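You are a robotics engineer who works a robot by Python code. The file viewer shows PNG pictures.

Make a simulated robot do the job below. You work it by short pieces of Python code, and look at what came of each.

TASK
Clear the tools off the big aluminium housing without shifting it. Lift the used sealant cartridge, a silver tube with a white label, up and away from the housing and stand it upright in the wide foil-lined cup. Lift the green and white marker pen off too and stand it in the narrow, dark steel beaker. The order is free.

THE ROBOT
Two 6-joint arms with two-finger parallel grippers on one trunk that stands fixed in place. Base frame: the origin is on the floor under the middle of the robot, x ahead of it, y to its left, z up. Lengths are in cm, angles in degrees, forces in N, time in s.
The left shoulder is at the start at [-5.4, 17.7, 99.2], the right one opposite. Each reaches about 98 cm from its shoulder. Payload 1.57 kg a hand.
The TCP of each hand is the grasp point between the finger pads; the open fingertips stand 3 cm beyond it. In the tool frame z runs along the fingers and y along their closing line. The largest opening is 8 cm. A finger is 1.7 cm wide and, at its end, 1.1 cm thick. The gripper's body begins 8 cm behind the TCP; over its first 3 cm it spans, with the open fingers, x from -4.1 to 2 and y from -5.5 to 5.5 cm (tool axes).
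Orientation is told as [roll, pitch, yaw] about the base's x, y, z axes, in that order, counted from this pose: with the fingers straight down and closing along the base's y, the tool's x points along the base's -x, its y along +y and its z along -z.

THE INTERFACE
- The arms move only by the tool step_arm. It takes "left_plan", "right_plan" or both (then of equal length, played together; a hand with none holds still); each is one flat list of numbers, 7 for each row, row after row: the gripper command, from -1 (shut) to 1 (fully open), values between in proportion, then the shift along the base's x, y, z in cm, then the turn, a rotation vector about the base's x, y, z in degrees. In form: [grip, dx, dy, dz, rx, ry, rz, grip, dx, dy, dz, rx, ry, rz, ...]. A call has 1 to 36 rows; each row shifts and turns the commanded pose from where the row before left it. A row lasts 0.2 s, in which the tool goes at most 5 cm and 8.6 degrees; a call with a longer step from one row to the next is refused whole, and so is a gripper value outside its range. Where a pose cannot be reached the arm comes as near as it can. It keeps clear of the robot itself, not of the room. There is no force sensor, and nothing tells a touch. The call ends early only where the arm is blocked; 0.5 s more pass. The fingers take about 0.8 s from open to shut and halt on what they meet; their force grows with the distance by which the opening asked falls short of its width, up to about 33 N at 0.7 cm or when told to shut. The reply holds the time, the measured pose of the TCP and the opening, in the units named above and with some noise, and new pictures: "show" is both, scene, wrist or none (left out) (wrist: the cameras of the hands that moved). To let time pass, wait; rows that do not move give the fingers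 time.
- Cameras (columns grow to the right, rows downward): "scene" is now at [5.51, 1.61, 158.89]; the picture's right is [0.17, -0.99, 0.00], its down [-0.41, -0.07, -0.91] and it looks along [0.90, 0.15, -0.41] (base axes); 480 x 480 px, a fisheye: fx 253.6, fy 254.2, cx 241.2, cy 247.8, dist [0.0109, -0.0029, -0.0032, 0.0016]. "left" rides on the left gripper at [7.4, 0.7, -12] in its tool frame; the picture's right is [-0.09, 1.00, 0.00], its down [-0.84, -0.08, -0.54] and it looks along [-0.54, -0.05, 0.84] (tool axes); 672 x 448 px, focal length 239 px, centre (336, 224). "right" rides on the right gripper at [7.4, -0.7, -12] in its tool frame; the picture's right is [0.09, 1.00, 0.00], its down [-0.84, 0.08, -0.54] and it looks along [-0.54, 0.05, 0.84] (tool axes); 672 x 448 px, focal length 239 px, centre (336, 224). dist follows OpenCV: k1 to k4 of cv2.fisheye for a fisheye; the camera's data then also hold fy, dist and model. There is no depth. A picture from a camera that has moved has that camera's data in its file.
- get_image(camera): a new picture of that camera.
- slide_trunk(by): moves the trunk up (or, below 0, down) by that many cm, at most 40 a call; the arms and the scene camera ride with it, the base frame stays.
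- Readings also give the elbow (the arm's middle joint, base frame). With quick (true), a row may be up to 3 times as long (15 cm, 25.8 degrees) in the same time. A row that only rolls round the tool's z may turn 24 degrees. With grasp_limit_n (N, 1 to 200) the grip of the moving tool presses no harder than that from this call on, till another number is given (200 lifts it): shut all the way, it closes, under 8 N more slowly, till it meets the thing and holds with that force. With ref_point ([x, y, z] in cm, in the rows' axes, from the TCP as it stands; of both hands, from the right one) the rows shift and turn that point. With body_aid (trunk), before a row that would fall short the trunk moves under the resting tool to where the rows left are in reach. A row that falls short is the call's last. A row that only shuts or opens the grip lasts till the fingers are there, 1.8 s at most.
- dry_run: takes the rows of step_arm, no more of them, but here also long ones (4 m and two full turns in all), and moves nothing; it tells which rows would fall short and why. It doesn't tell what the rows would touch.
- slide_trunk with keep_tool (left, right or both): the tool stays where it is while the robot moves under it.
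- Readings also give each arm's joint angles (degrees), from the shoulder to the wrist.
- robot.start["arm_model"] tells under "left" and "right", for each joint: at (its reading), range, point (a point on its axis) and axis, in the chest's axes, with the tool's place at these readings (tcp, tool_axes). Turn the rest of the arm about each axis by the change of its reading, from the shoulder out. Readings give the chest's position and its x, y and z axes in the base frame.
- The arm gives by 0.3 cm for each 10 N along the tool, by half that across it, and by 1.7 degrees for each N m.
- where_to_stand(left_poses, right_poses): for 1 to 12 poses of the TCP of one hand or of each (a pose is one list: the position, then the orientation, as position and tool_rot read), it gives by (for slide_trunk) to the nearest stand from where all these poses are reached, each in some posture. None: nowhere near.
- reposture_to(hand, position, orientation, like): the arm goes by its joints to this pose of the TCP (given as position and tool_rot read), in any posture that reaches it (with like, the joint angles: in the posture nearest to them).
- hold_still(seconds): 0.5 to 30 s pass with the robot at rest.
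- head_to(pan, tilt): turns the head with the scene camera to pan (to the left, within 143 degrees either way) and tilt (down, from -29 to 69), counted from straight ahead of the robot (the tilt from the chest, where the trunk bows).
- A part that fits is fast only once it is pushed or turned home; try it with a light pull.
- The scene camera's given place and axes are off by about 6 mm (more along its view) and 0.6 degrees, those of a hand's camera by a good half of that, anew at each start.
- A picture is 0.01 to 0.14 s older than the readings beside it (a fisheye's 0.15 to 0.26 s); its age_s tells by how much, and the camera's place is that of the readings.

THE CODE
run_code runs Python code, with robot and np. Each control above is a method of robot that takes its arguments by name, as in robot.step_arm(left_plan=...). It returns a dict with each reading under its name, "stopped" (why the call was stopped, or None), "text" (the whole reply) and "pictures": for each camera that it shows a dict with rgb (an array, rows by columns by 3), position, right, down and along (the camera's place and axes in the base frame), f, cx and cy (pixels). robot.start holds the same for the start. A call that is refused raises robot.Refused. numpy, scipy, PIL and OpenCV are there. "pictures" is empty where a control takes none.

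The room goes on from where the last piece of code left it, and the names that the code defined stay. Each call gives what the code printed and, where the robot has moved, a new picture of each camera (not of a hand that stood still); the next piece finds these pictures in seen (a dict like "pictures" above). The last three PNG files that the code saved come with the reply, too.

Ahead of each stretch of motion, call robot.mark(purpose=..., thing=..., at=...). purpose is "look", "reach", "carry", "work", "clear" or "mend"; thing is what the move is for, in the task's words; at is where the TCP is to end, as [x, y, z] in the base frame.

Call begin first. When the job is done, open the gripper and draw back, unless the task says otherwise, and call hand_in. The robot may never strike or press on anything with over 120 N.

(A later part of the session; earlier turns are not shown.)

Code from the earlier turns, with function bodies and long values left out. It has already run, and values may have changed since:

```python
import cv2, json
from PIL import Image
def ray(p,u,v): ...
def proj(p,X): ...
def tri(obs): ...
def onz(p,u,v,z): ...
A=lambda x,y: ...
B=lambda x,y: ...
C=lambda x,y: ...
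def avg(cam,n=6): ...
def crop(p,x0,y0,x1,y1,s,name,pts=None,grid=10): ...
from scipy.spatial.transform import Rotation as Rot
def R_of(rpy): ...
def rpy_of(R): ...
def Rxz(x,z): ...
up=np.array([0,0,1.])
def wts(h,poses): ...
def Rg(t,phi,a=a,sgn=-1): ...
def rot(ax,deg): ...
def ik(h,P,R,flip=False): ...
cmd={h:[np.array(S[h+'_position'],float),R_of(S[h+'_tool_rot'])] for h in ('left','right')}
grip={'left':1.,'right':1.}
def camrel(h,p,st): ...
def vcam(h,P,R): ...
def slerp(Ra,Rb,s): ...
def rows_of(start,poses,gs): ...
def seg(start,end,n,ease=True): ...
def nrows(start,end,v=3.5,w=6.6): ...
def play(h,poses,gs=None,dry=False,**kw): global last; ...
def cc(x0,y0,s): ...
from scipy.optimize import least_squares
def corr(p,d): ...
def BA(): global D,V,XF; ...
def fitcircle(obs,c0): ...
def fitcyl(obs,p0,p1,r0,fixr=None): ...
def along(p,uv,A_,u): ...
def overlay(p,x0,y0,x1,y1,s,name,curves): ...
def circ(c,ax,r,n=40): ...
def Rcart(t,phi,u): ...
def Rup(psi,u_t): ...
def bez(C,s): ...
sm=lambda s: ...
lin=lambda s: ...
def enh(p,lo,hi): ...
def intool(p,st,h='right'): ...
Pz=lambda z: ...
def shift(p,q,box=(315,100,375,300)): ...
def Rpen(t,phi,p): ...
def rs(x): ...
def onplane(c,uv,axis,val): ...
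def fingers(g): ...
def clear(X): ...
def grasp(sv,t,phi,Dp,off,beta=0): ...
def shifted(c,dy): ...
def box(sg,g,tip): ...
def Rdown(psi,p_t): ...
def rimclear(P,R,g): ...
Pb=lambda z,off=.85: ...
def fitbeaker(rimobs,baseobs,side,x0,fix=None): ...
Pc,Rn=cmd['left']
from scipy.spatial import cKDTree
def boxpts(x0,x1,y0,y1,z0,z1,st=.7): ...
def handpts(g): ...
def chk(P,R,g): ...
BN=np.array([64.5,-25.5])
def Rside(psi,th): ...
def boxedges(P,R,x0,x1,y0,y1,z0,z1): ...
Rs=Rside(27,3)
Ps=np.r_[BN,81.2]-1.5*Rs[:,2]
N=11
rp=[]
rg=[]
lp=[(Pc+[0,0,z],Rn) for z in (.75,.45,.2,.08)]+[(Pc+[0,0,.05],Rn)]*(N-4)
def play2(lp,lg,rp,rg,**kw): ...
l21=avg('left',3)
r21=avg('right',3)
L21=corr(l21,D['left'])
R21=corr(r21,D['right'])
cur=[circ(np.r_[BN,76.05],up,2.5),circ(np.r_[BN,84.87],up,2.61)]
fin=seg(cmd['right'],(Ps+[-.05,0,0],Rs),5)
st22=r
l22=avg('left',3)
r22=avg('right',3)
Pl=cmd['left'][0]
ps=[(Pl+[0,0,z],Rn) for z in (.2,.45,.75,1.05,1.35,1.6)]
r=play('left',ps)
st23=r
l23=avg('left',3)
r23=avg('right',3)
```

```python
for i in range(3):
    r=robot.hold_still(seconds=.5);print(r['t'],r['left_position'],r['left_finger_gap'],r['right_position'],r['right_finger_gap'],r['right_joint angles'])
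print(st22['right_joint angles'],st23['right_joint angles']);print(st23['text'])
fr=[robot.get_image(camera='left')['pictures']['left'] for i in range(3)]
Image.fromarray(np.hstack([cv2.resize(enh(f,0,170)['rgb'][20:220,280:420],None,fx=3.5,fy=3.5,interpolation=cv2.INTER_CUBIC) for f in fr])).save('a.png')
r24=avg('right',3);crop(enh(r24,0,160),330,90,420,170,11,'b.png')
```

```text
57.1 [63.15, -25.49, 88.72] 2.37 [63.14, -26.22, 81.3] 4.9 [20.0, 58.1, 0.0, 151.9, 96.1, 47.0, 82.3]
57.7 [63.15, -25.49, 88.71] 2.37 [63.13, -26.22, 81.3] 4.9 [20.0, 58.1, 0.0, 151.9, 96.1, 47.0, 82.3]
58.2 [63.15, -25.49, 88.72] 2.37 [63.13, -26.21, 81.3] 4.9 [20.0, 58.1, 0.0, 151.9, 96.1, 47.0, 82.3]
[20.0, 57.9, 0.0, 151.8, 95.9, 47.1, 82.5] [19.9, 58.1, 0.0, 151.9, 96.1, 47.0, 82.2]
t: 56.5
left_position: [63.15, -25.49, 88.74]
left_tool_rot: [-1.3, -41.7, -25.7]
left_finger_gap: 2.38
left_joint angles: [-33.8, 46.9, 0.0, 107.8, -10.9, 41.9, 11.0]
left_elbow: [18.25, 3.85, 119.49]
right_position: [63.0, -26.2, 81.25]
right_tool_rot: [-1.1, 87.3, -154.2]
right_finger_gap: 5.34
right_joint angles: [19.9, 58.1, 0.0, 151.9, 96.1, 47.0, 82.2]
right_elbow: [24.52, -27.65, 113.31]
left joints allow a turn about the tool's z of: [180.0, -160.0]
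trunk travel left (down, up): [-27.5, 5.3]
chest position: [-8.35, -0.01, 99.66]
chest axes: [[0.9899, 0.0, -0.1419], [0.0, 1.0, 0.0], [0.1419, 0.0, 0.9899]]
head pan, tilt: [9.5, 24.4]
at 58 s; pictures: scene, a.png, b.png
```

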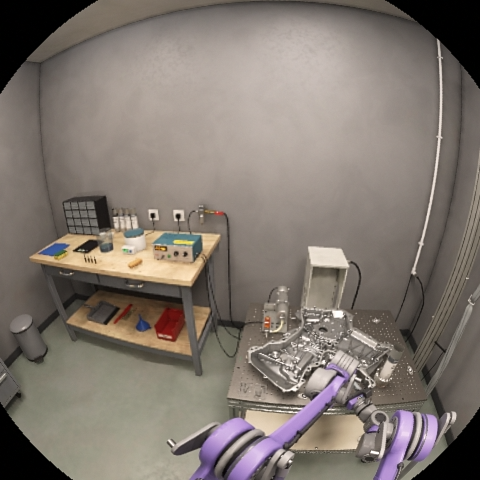

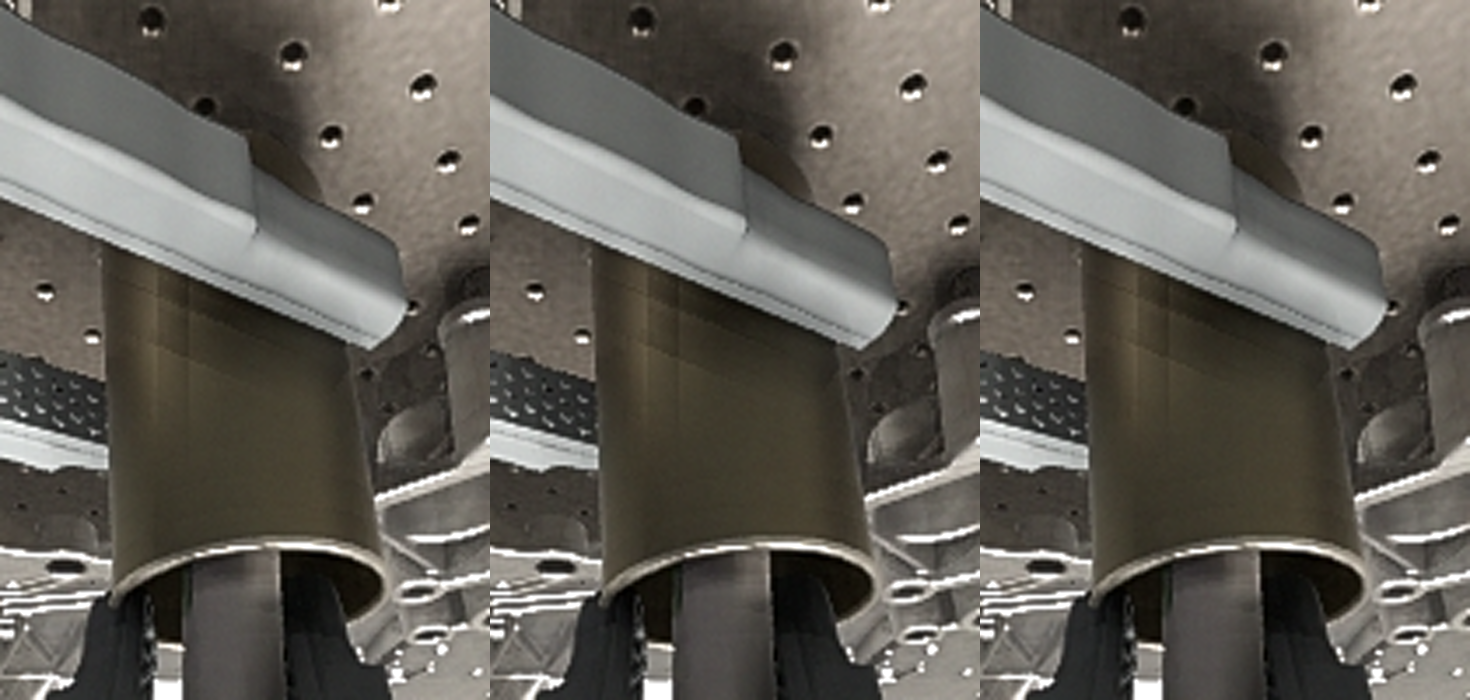

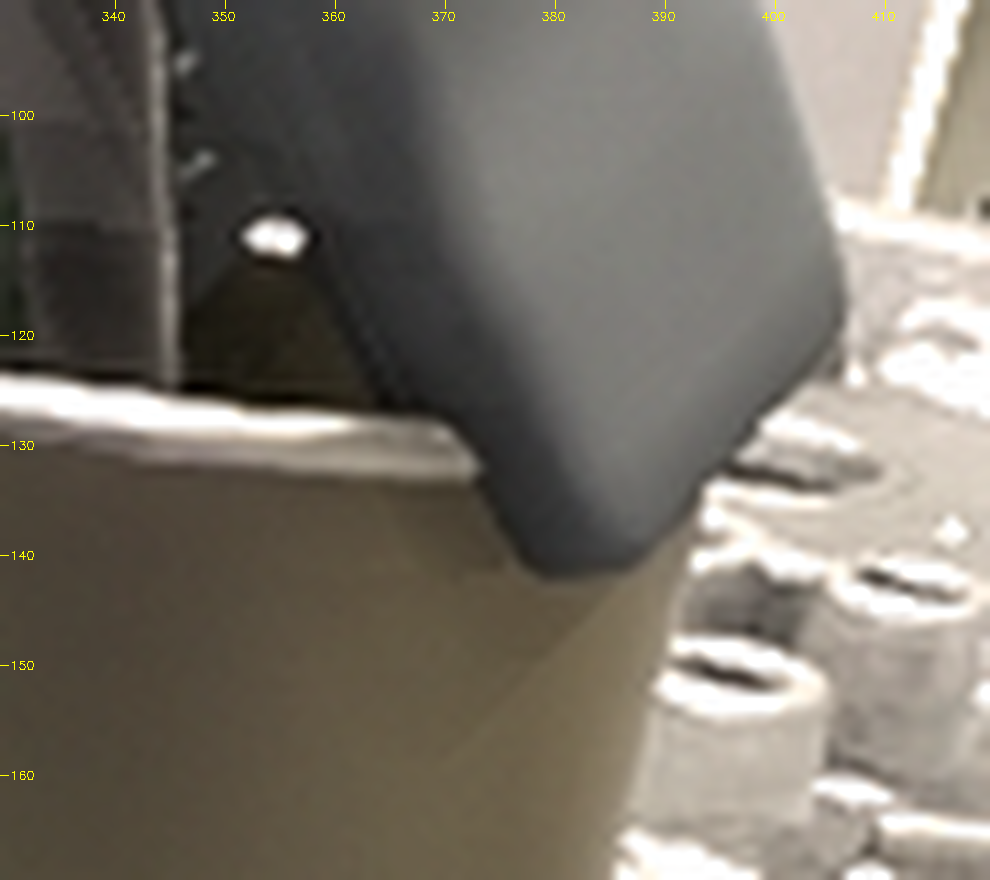

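```python
LT_=cKDTree(cmd['left'][0]+handpts(2.4)@Rn.T)
for th in (0,3):
  for z in (83.5,84,84.4):
    R=Rside(27,th);P=np.r_[BN,z]-1.2*R[:,2];print(th,z,chk(P,R,6),chk(P-[0,0,1.75],R,6))
Rs2=Rside(27,1.5);Ps2=np.r_[BN,84.3]-1.2*Rs2[:,2]
ps=[tuple(cmd['right'])]+seg(cmd['right'],(Ps2,Rs2),3)+[(Ps2,Rs2)]
print(play('right',ps,[.5,.5,.5,.5,-1],dry=True))
```

```text
0 83.5 [1.9 1.6 3.2 8.6] [3.5 1.6 1.5 8.6]
0 84 [1.4 1.6 3.7 8.6] [3.  1.6 2.  8.6]
0 84.4 [1.2 1.6 4.1 8.6] [2.6 1.6 2.4 8.6]
3 83.5 [1.7 1.6 3.7 8.6] [2.8 1.6 1.9 8.6]
3 84 [1.3 1.6 4.2 8.6] [2.6 1.6 2.4 8.6]
3 84.4 [1.1 1.7 4.6 8.7] [2.4 1.6 2.8 8.6]
every row is in reach
at 58 s; pictures: scene
```

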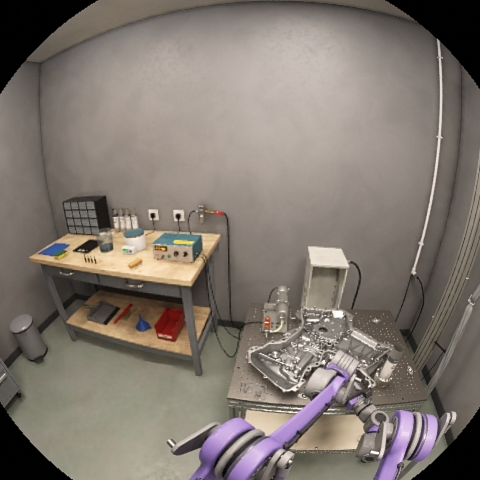

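```python
robot.mark(purpose='mend',thing='steel beaker',at=[float(x) for x in Ps2])
r=play('right',ps,[.5,.5,.5,.5,-1],grasp_limit_n=200);st25=r
print(r['left_position'],r['left_finger_gap'])
l25=avg('left',3);r25=avg('right',3)
crop(enh(l25,0,170),230,20,450,290,4,'a.png');crop(r25,250,90,440,320,4,'b.png')
r=robot.hold_still(seconds=.5);print(r['right_finger_gap'],r['right_position'],r['left_position'])
```

```text
stopped None | pos [ 63.47 -25.97  84.37] err [0.04 0.07 0.04] rot err [ 0.02  0.01 -0.  ] gap 5.03 q [19.9, 54.3, 0.0, 149.6, 98.0, 47.1, 80.9] chest [-8.34, -0.01, 99.67]
[63.14, -25.45, 88.72] 2.33
5.03 [63.47, -25.97, 84.37] [63.14, -25.45, 88.72]
at 61 s; pictures: scene, right, a.png, b.png
```

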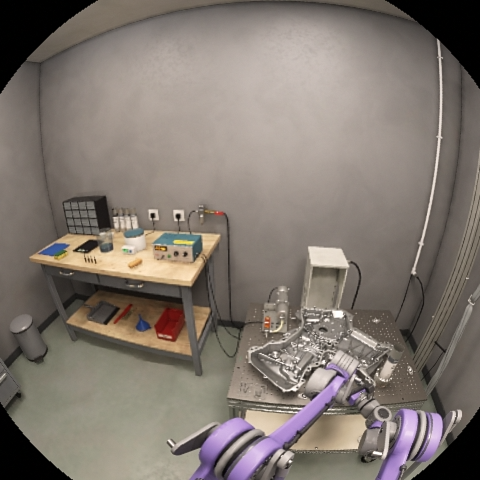

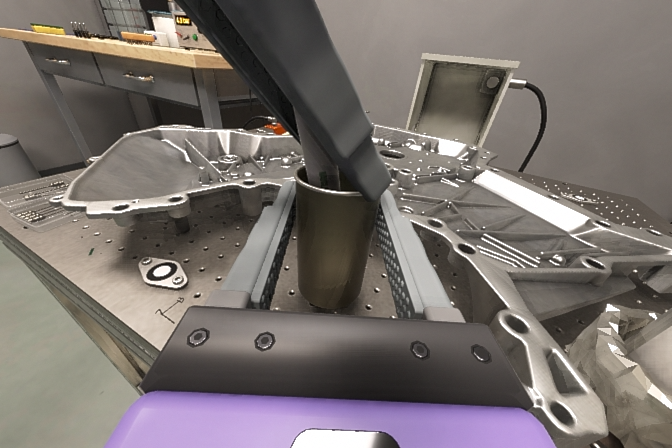

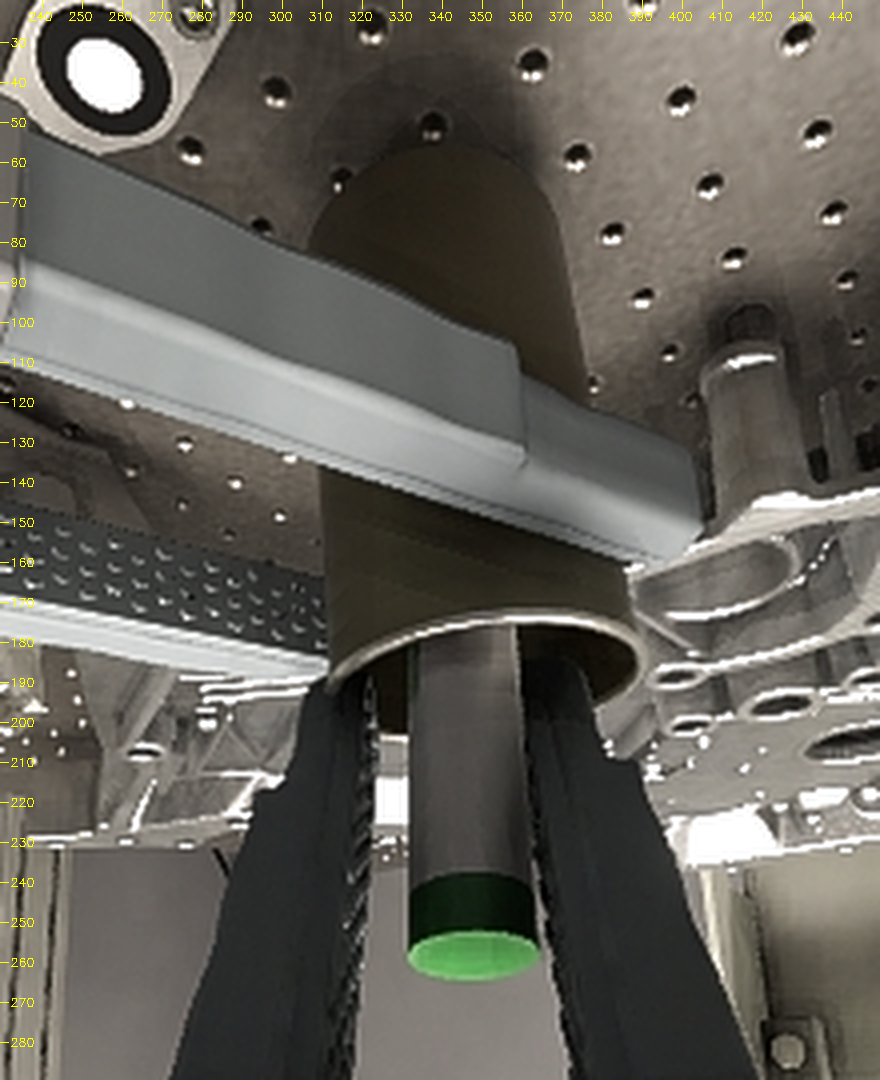

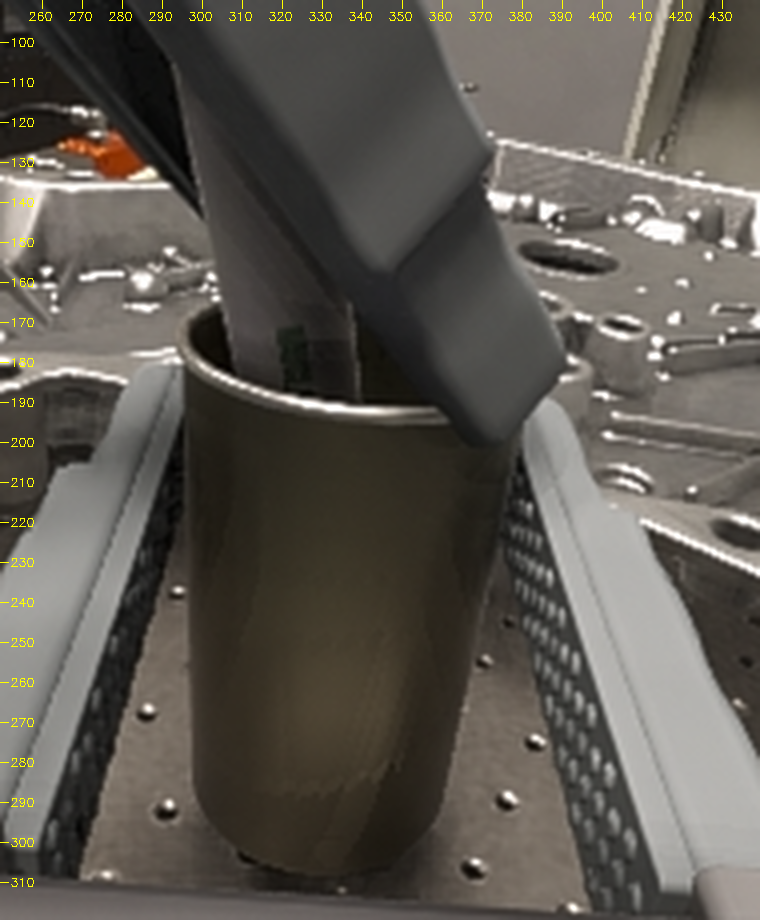

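```python
ps=[(Ps2-[0,0,z],Rs2) for z in (.15,.3,.45,.6,.75,.9,1.0)]
robot.mark(purpose='mend',thing='steel beaker',at=[float(x) for x in Ps2-[0,0,1.7]])
r=play('right',ps);st26=r
print(r['left_position'],r['left_finger_gap'],r['left_tool_rot'])
l26=avg('left',2);r26=avg('right',2)
crop(enh(l26,0,170),230,20,450,290,4,'a.png');crop(r26,250,90,440,320,4,'b.png')
```

```text
stopped None | pos [ 63.32 -26.15  83.68] err [-0.11 -0.11  0.35] rot err [-0.3  -0.49 -0.09] gap 5.02 q [19.9, 55.5, 0.0, 150.2, 98.3, 47.3, 80.2] chest [-8.35, -0.01, 99.67]
[63.14, -25.42, 88.2] 2.33 [-0.7, -40.7, -26.2]
at 63 s; pictures: scene, right, left, a.png, b.png
```

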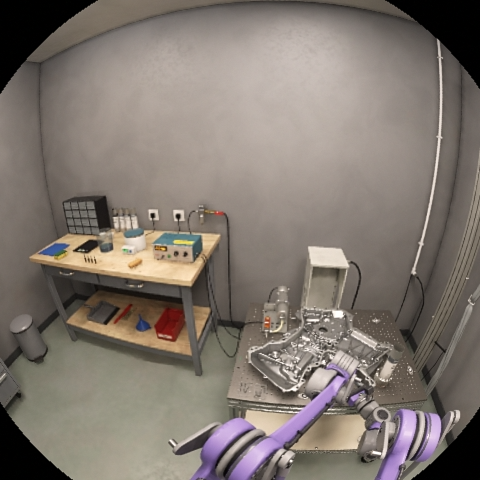

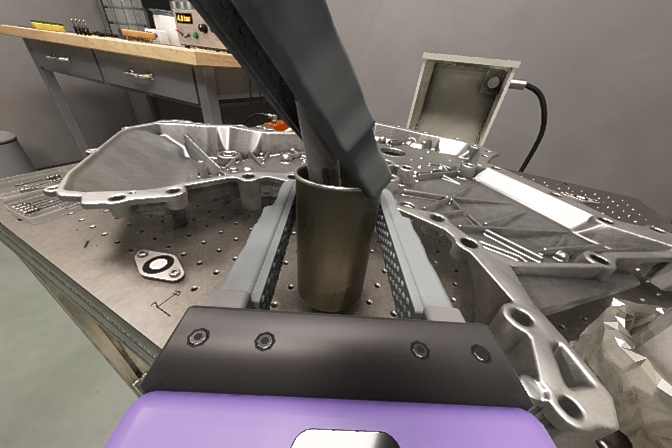

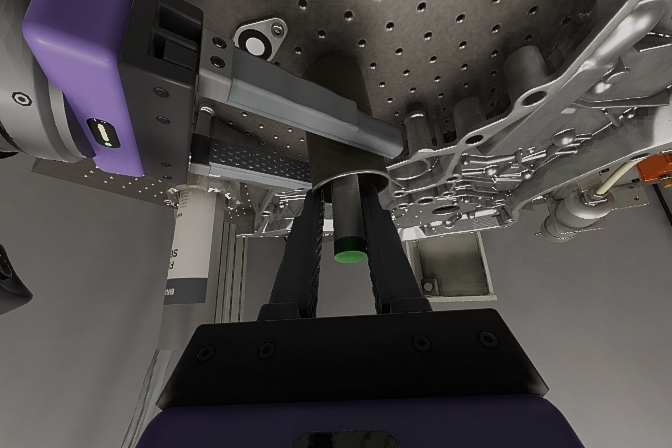

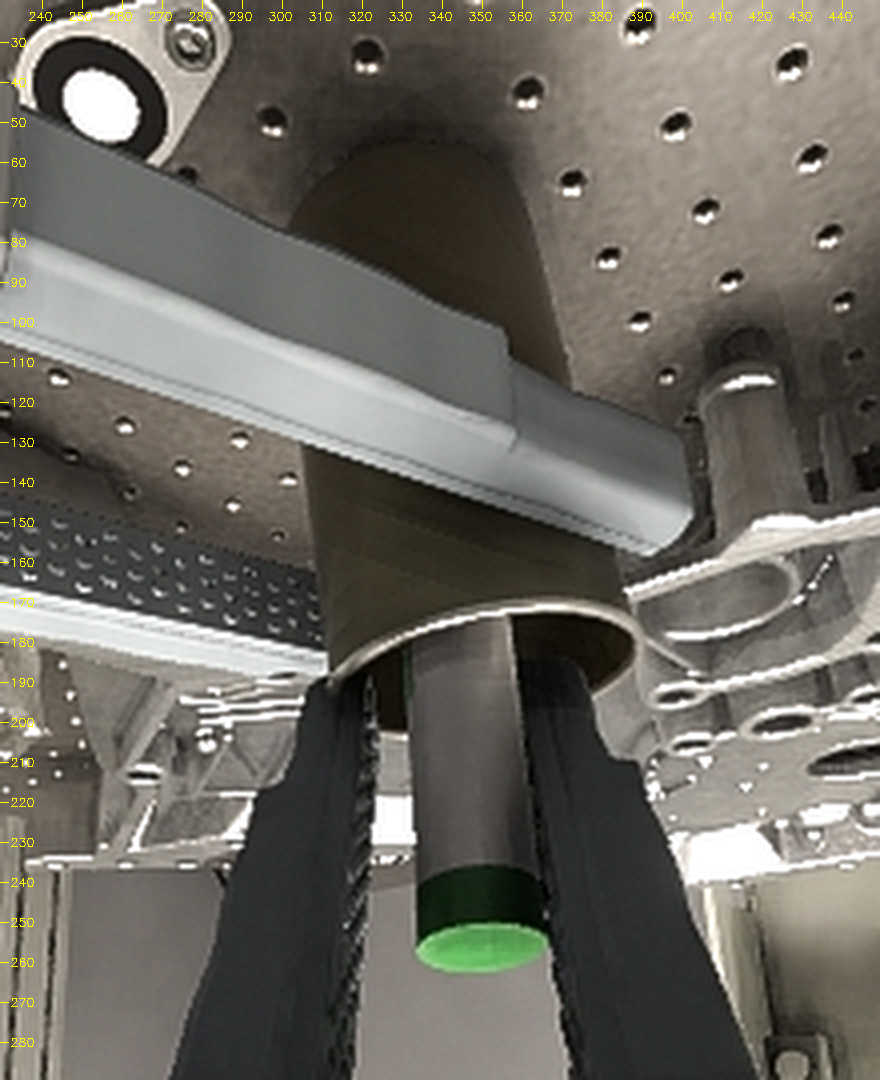

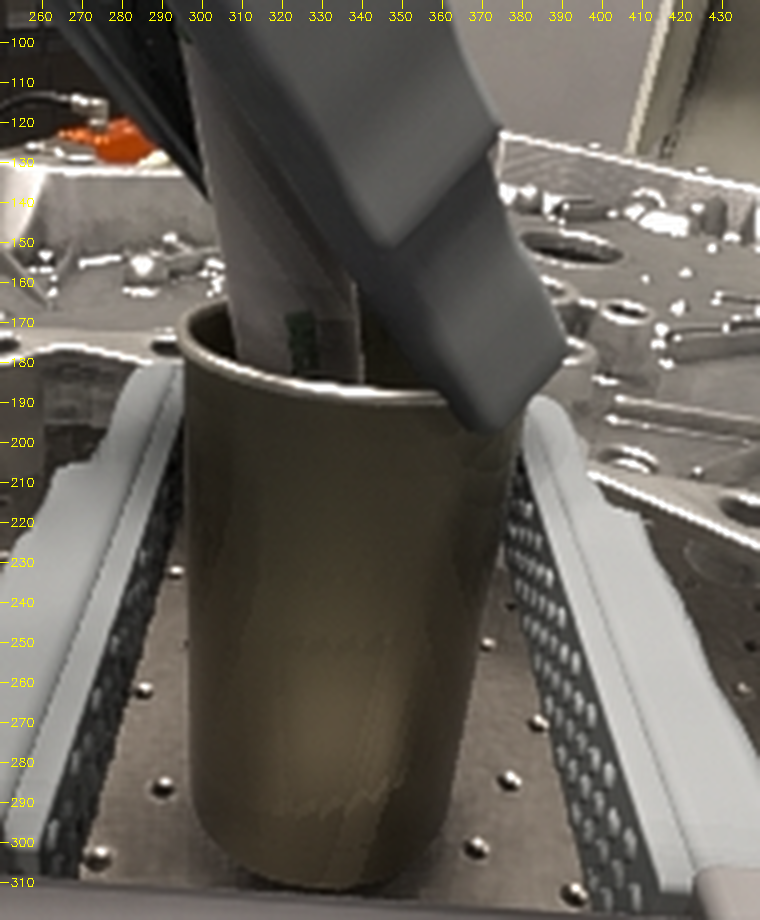

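```python
Pl=cmd['left'][0];yt=Rn[:,1].copy();yt[2]=0;yt/=np.linalg.norm(yt);print(yt)
ps=[(Pl+yt*d-[0,0,z],Rn) for d,z in ((0,.35),(.1,.6),(.3,.6),(.5,.6),(.7,.6),(.85,.6),(1.0,.6))]
robot.mark(purpose='mend',thing='steel beaker',at=[float(x) for x in ps[-1][0]])
r=play('left',ps);st27=r
print(r['right_position'],np.array(r['right_position'])-cmd['right'][0],r['right_finger_gap'])
l27=avg('left',2);r27=avg('right',2)
crop(enh(l27,0,170),230,20,450,290,4,'a.png');crop(r27,250,90,440,320,4,'b.png')
```

```text
[0.45 0.89 0.  ]
stopped None | pos [ 63.43 -25.01  88.  ] err [-0.24 -0.3  -0.08] rot err [ 0.    0.82 -0.35] gap 2.48 q [-33.2, 47.5, 0.0, 108.4, -9.2, 42.3, 9.0] chest [-8.34, -0.01, 99.67]
[63.48, -25.87, 83.4] [0.05 0.17 0.07] 5.02
at 64 s; pictures: scene, right, left, a.png, b.png
```

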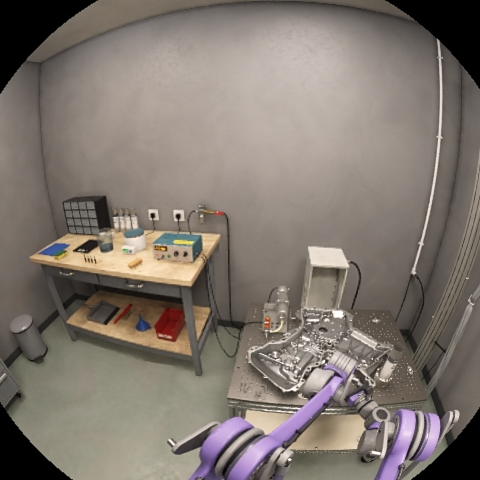

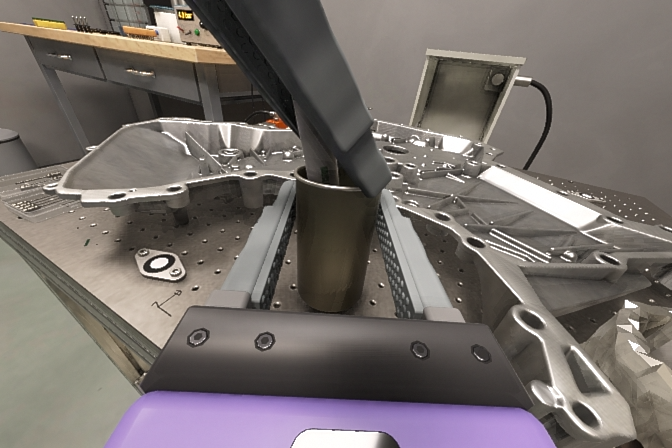

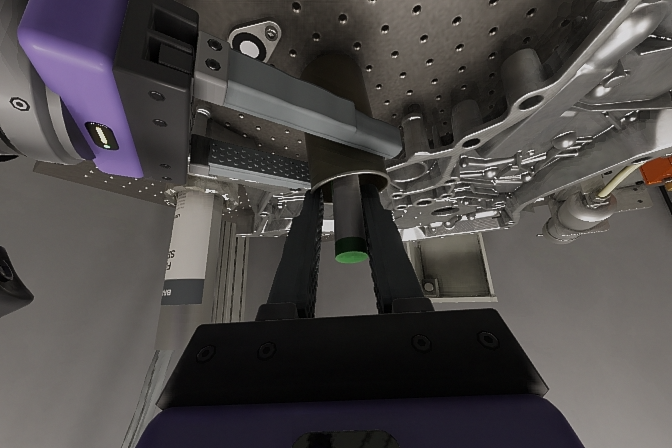

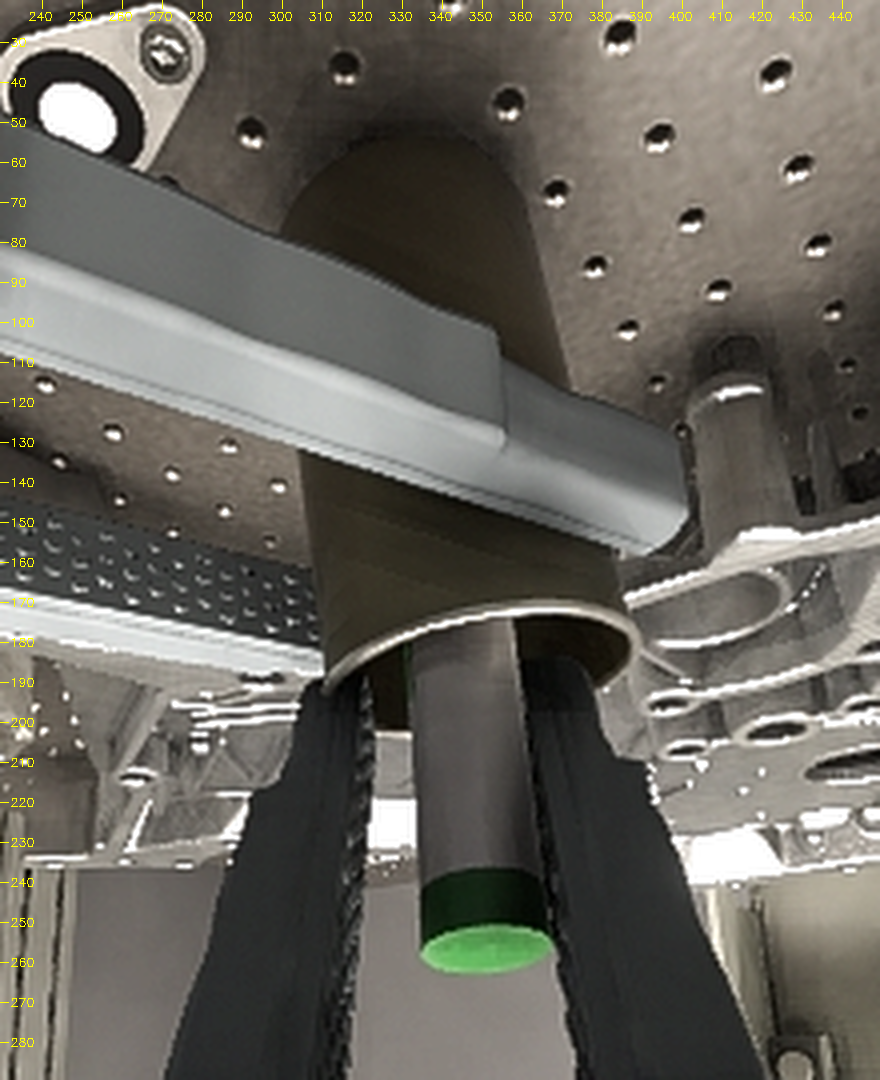

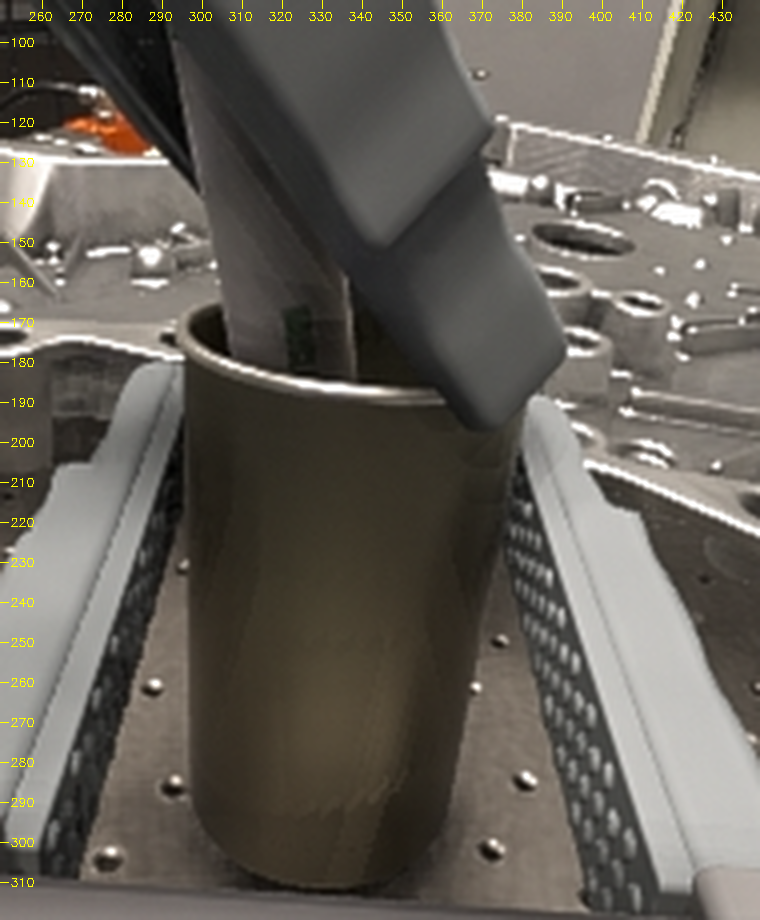

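```python
q_t=np.array([.65,-1.85,2.58])
Pl=cmd['left'][0];Q0=Pl+Rn@q_t
Q1=Q0-yt*.55+[0,0,.6]
def rock(th,Q): 
    R=rot(yt,th)@Rn;return (Q-R@q_t,R)
for th in (0,6,12,16,20): print(th,rock(th,Q1)[0],ik('left',*rock(th,Q1)))
ps=[rock(0,(Q0+Q1)/2),rock(0,Q1)]+[rock(t,Q1) for t in (2,5,8.5,12,15,17)]
print(play('left',ps,dry=True))
```

```text
0 [ 63.42 -25.2   88.68] (array([-33.3,  47. , 107.9, -10.1,  41.7,   9.7]), np.float64(56.9))
6 [ 63.64 -25.31  88.79] (array([-33.2,  49.6, 102.4,  -8.7,  47.6,   8.8]), np.float64(59.1))
12 [ 63.88 -25.43  88.88] (array([-33.1,  53.5,  96.1,  -7.6,  53.6,   8.1]), np.float64(61.5))
16 [ 64.03 -25.51  88.93] (array([-33.1,  57.2,  91.1,  -6.9,  57.5,   7.7]), np.float64(63.1))
20 [ 64.2  -25.6   88.96] (array([-33. ,  62.6,  84.4,  -6.3,  61.5,   7.3]), np.float64(64.8))
every row is in reach
at 64 s; pictures: scene
```

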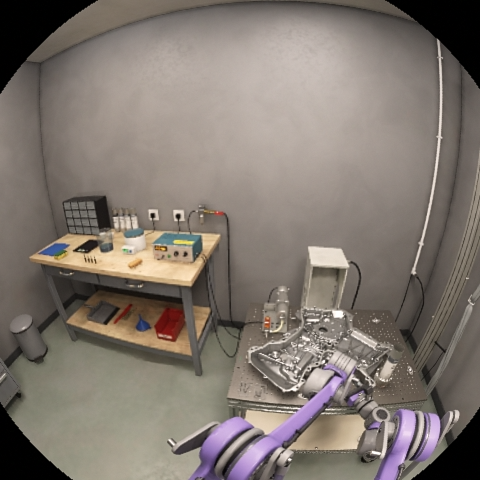

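```python
robot.mark(purpose='mend',thing='steel beaker',at=[float(x) for x in ps[-1][0]])
r=play('left',ps);st28=r
print(r['right_position'],np.array(r['right_position'])-cmd['right'][0],r['right_finger_gap'])
l28=avg('left',2);r28=avg('right',2)
crop(enh(l28,0,170),230,20,450,290,4,'a.png');crop(r28,250,90,440,320,4,'b.png')
```

```text
stopped None | pos [ 64.03 -25.38  88.65] err [-0.04  0.15 -0.28] rot err [-0.02 -0.17  0.04] gap 2.35 q [-33.1, 58.2, 0.0, 90.1, -6.8, 58.4, 7.5] chest [-8.33, -0.02, 99.67]
[63.29, -26.11, 83.32] [-0.14 -0.07 -0.01] 4.95
at 66 s; pictures: scene, right, left, a.png, b.png
```

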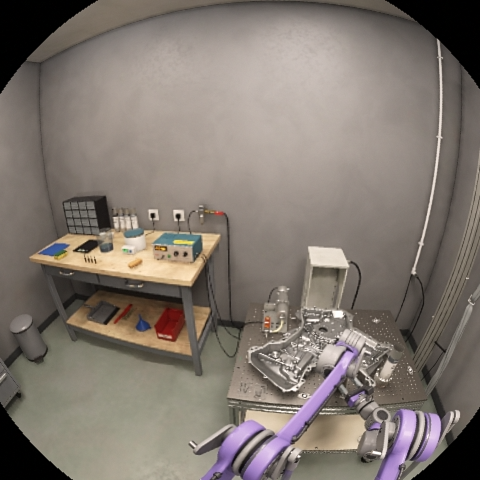

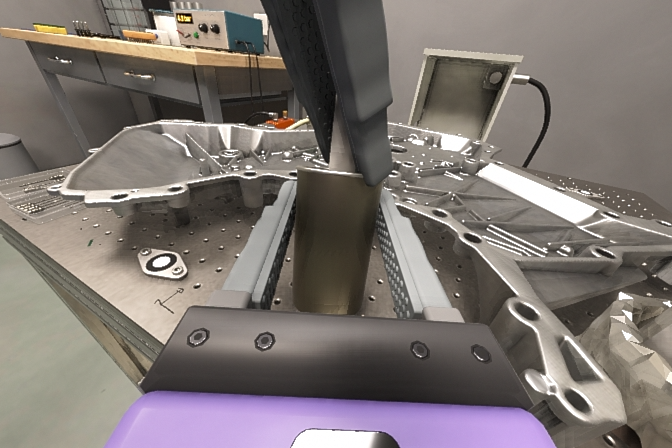

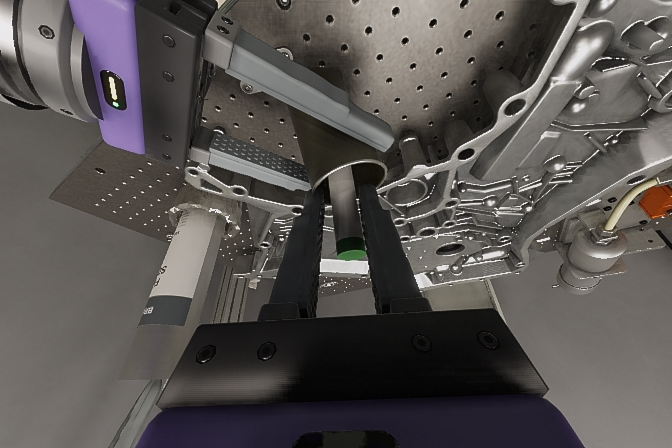

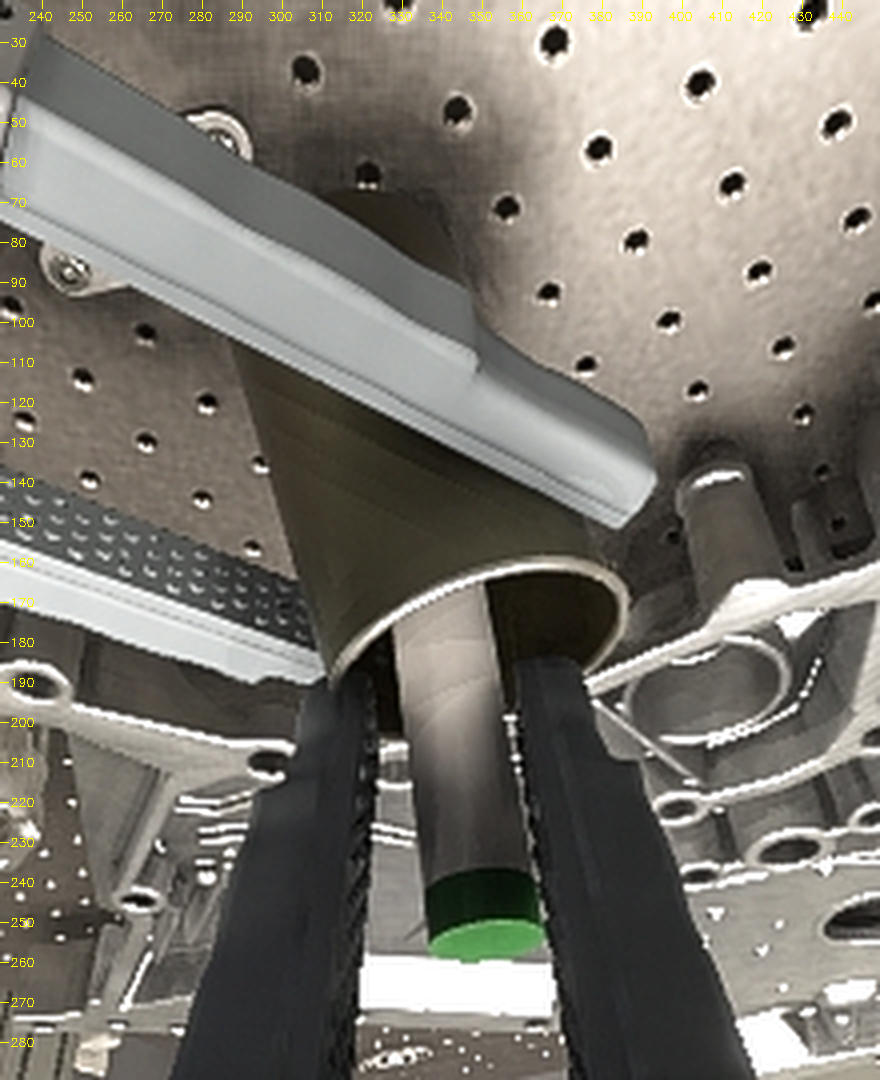

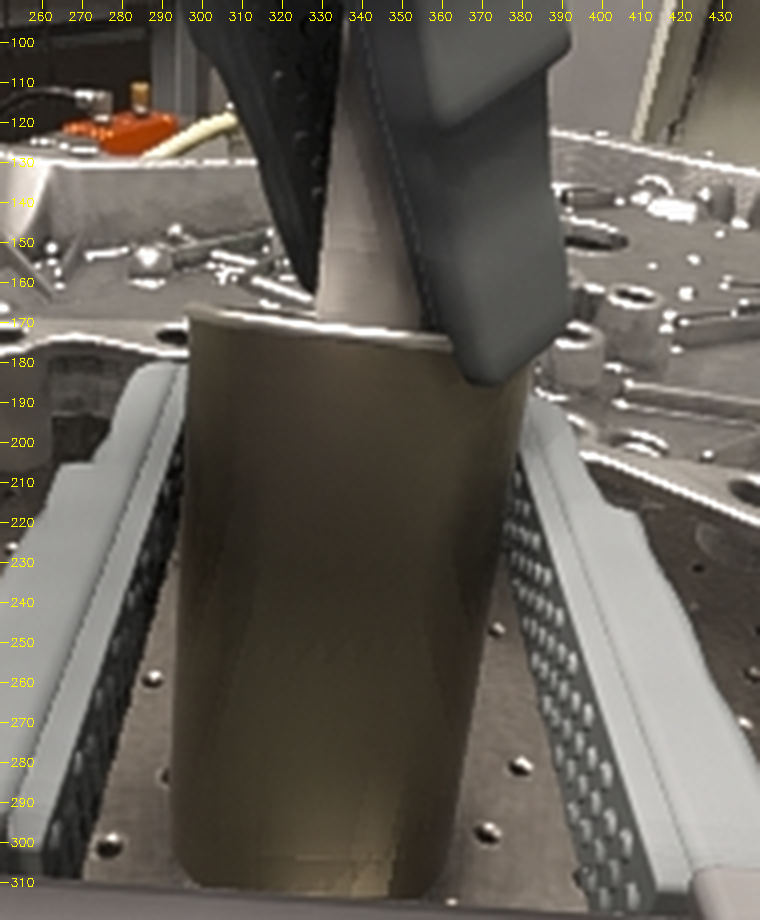

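```python
ja=cc(230,20,4);jb=cc(250,90,4)
def fitb2(rimobs,sideobs,baseobs,x0):
    H,r1_,r0_=8.82,2.61,2.5
    def un(x):
        ax=np.array([x[3],x[4],1.]);ax/=np.linalg.norm(ax);return x[:3],ax
    def cd(c,uv,C,ax,r):
        pts=np.array([proj(c,X) for X in circ(C,ax,r,120)]);i=np.argmin(np.linalg.norm(pts[:-1]-uv,axis=1));t=pts[(i+1)%119]-pts[(i-1)%119];t/=np.linalg.norm(t);d=np.array(uv)-pts[i];return t[0]*d[1]-t[1]*d[0]
    def res(x):
        T,ax=un(x);out=[cd(c,uv,T,ax,r1_) for c,pts in rimobs for uv in pts]+[cd(c,uv,T-ax*H,ax,r0_) for c,pts in baseobs for uv in pts]
        for c,pts in sideobs:
            for uv in pts:
                o,d=ray(c,*uv);m_=np.cross(d,ax);m_/=np.linalg.norm(m_);out.append((abs((T-o)@m_)-2.53)*240/np.linalg.norm(T-ax*4-o))
        return out
    o=least_squares(res,x0,diff_step=1e-4,x_scale=[1,1,1,.1,.1],loss='soft_l1');print(o.fun.round(1));return un(o.x)
L28=corr(l28,D['left']);R28=corr(r28,D['right'])
T_,ax_=fitb2([(L28,[ja(*q) for q in ((335,678),(380,625),(470,575),(550,560),(615,583),(622,630),(595,668))]),(R28,[jb(*q) for q in ((192,313),(320,327),(440,342))])],
 [(L28,[ja(*q) for q in ((232,345),(280,510),(315,630),(587,525))]),(R28,[jb(*q) for q in ((186,400),(178,650),(172,840),(520,430),(480,660),(450,830))])],[],[64.9,-25.2,85.5,.2,.1])
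def report(T_,ax_,st):
    Rm=R_of(st['left_tool_rot']);Pm=np.array(st['left_position']);g=st['left_finger_gap']
    print('rim centre',T_,'axis',ax_,'tilt',np.degrees(np.arccos(ax_[2])),'lowest',(T_-ax_*8.82)[2]-2.5*np.hypot(*ax_[:2]),'axis in left tool',Rm.T@ax_,'roll',np.degrees(np.arcsin((Rm.T@ax_)[1])))
    for sg in (-1,1):
        for x,y,z in ((.85,0,2.8),(.85,.4,2.8),(.85,1,2.5),(-.85,0,2.8),(-.85,1,2.5)):
            X=Pm+Rm@np.array([x,sg*(g/2+y),z])-T_;hh=X@ax_;print(sg,(x,y,z),'over rim %.2f radius %.2f'%(hh,np.linalg.norm(X-hh*ax_)))
    Rr=R_of(st['right_tool_rot']);print('rim centre in right tool',Rr.T@(T_-st['right_position']),Rr.T@ax_,'pinch',Rr.T@(Pm+Rm@q_t-st['right_position']))
report(T_,ax_,st28)
l28=avg('left',4);r28=avg('right',4)
crop(enh(l28,0,120),290,150,400,215,11,'a.png');crop(enh(r28,0,140),340,140,410,205,15,'b.png')
```

```text
[ 0.8 -0.2  0.2  0.6  0.4  0.5  0.3  0.2 -2.6 -1.5 -0.4  0.3  0.7  0.7 -0.2 -0.3 -0.3  2.6  0.2 -1.9]
rim centre [ 64.89 -25.04  85.54] axis [0.28 0.15 0.95] tilt 18.21943802492706 lowest 76.38452752436193 axis in left tool [-0.56  0.24 -0.79] roll 14.044410691354331
-1 (0.85, 0, 2.8) over rim -0.31 radius 1.91
-1 (0.85, 0.4, 2.8) over rim -0.41 radius 2.29
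-1 (0.85, 1, 2.5) over rim -0.32 radius 2.95
-1 (-0.85, 0, 2.8) over rim 0.65 radius 2.41
-1 (-0.85, 1, 2.5) over rim 0.64 radius 3.30
1 (0.85, 0, 2.8) over rim 0.26 radius 0.46
1 (0.85, 0.4, 2.8) over rim 0.36 radius 0.82
1 (0.85, 1, 2.5) over rim 0.74 radius 1.37
1 (-0.85, 0, 2.8) over rim 1.22 radius 1.15
1 (-0.85, 1, 2.5) over rim 1.70 radius 1.43
rim centre in right tool [ 2.27 -0.23  1.86] [ 0.96 -0.01  0.29] pinch [ 2.74  1.19 -0.31]
at 66 s; pictures: a.png, b.png
```

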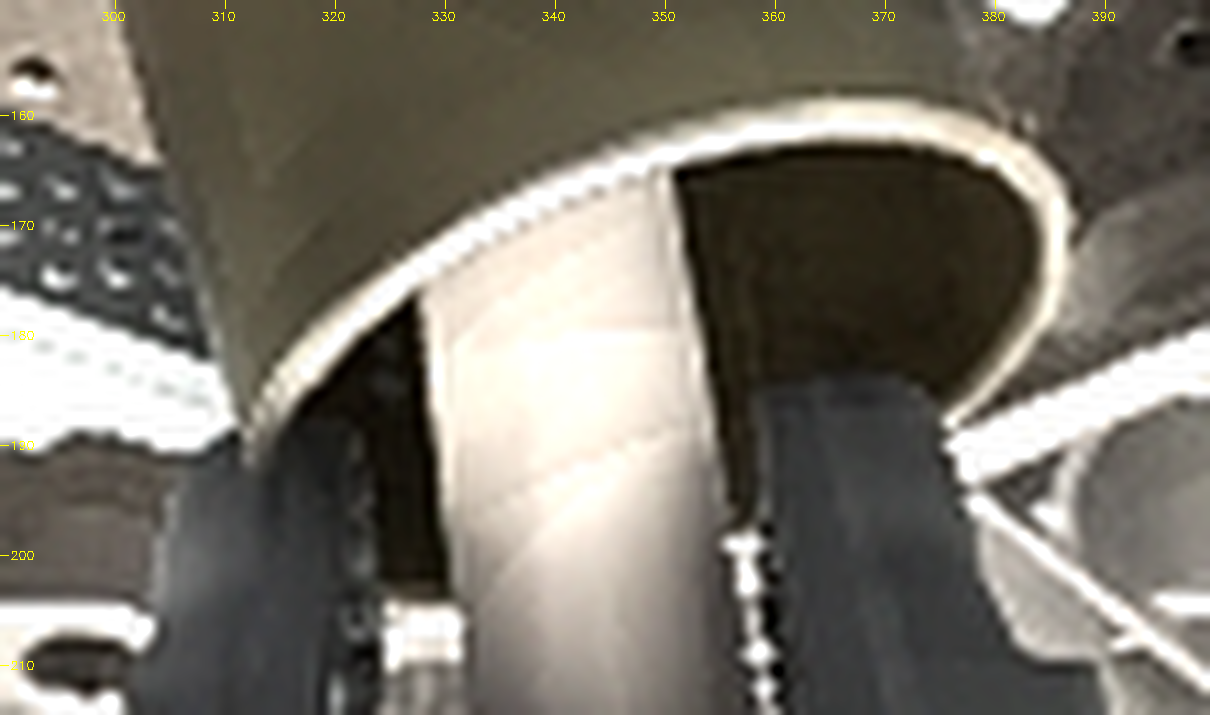

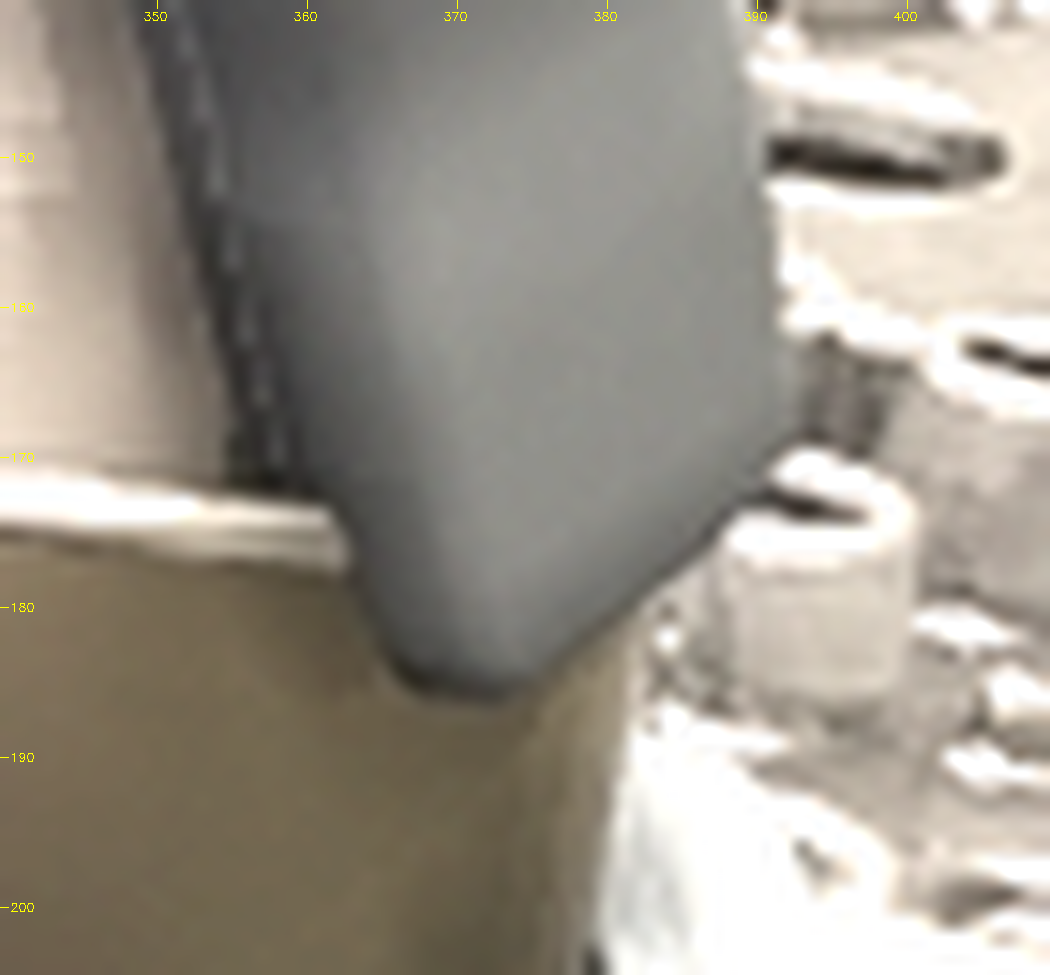

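```python
Pl,Rl=cmd['left'];Q2=Pl+Rl@q_t
def twist(al,lift=0):
    R=rot(ax_,-al)@Rl;return (Q2+ax_*lift-R@q_t,R)
RT_=cKDTree(cmd['right'][0]+handpts(5)[np.linalg.norm(handpts(5),axis=1)>7.9]@cmd['right'][1].T)
for al in (0,8,16,24,32):
    P,R=twist(al);X=P+R@np.array([0,0,2.8])+fingers(2.35)[len(fingers(2.35))//2*0:len(fingers(2.35))//2]@R.T-T_
    print(al,P,ik('left',P,R),'hands',RT_.query(P+handpts(2.4)@R.T)[0].min().round(1),'free finger over rim',(X@ax_).min().round(2))
ps=[twist(a_,l_) for a_,l_ in ((2,.03),(5.5,.08),(10,.14),(14.5,.2),(19,.25),(22.5,.3),(25,.3))]
print(play('left',ps,dry=True))
```

```text
0 [ 64.07 -25.53  88.93] (array([-33. ,  58.3,  89.6,  -6.8,  58.5,   7.6]), np.float64(63.6)) hands 5.0 free finger over rim 0.51
8 [ 64.28 -25.5   88.87] (array([-31.5,  56.7,  91.7,  -0.6,  56.3,  -3.4]), np.float64(63.0)) hands 5.3 free finger over rim 0.51
16 [ 64.48 -25.5   88.81] (array([-30. ,  56.2,  92.9,   6.2,  55.2, -14.8]), np.float64(62.7)) hands 5.8 free finger over rim 0.51
24 [ 64.69 -25.53  88.76] (array([-28.4,  56.6,  93.2,  13.3,  55.2, -26.4]), np.float64(62.7)) hands 6.5 free finger over rim 0.51
32 [ 64.89 -25.59  88.71] (array([-26.9,  58. ,  92.7,  20.1,  56.4, -37.8]), np.float64(63.0)) hands 6.5 free finger over rim 0.51
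every row is in reach
at 66 s; pictures: scene
```

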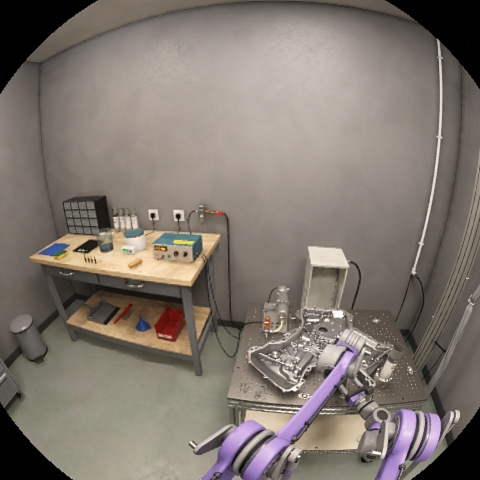

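```python
robot.mark(purpose='mend',thing='steel beaker',at=[float(x) for x in ps[-1][0]])
r=play('left',ps);st29=r
print(r['right_position'],np.array(r['right_position'])-cmd['right'][0],r['right_finger_gap'],np.degrees(Rot.from_matrix(R_of(r['right_tool_rot'])@cmd['right'][1].T).as_rotvec()))
l29=avg('left',3);r29=avg('right',3)
crop(enh(l29,0,170),230,20,450,290,4,'a.png');crop(r29,250,90,440,320,4,'b.png')
```

```text
stopped None | pos [ 64.78 -25.33  89.08] err [-0.02  0.16  0.05] rot err [-0.07 -0.05  0.37] gap 2.38 q [-28.2, 56.7, 0.0, 92.8, 14.1, 55.2, -27.5] chest [-8.34, 0.0, 99.67]
[63.34, -26.09, 83.3] [-0.09 -0.05 -0.03] 4.93 [-0.03 -0.02 -0.3 ]
at 68 s; pictures: scene, right, left, a.png, b.png
```

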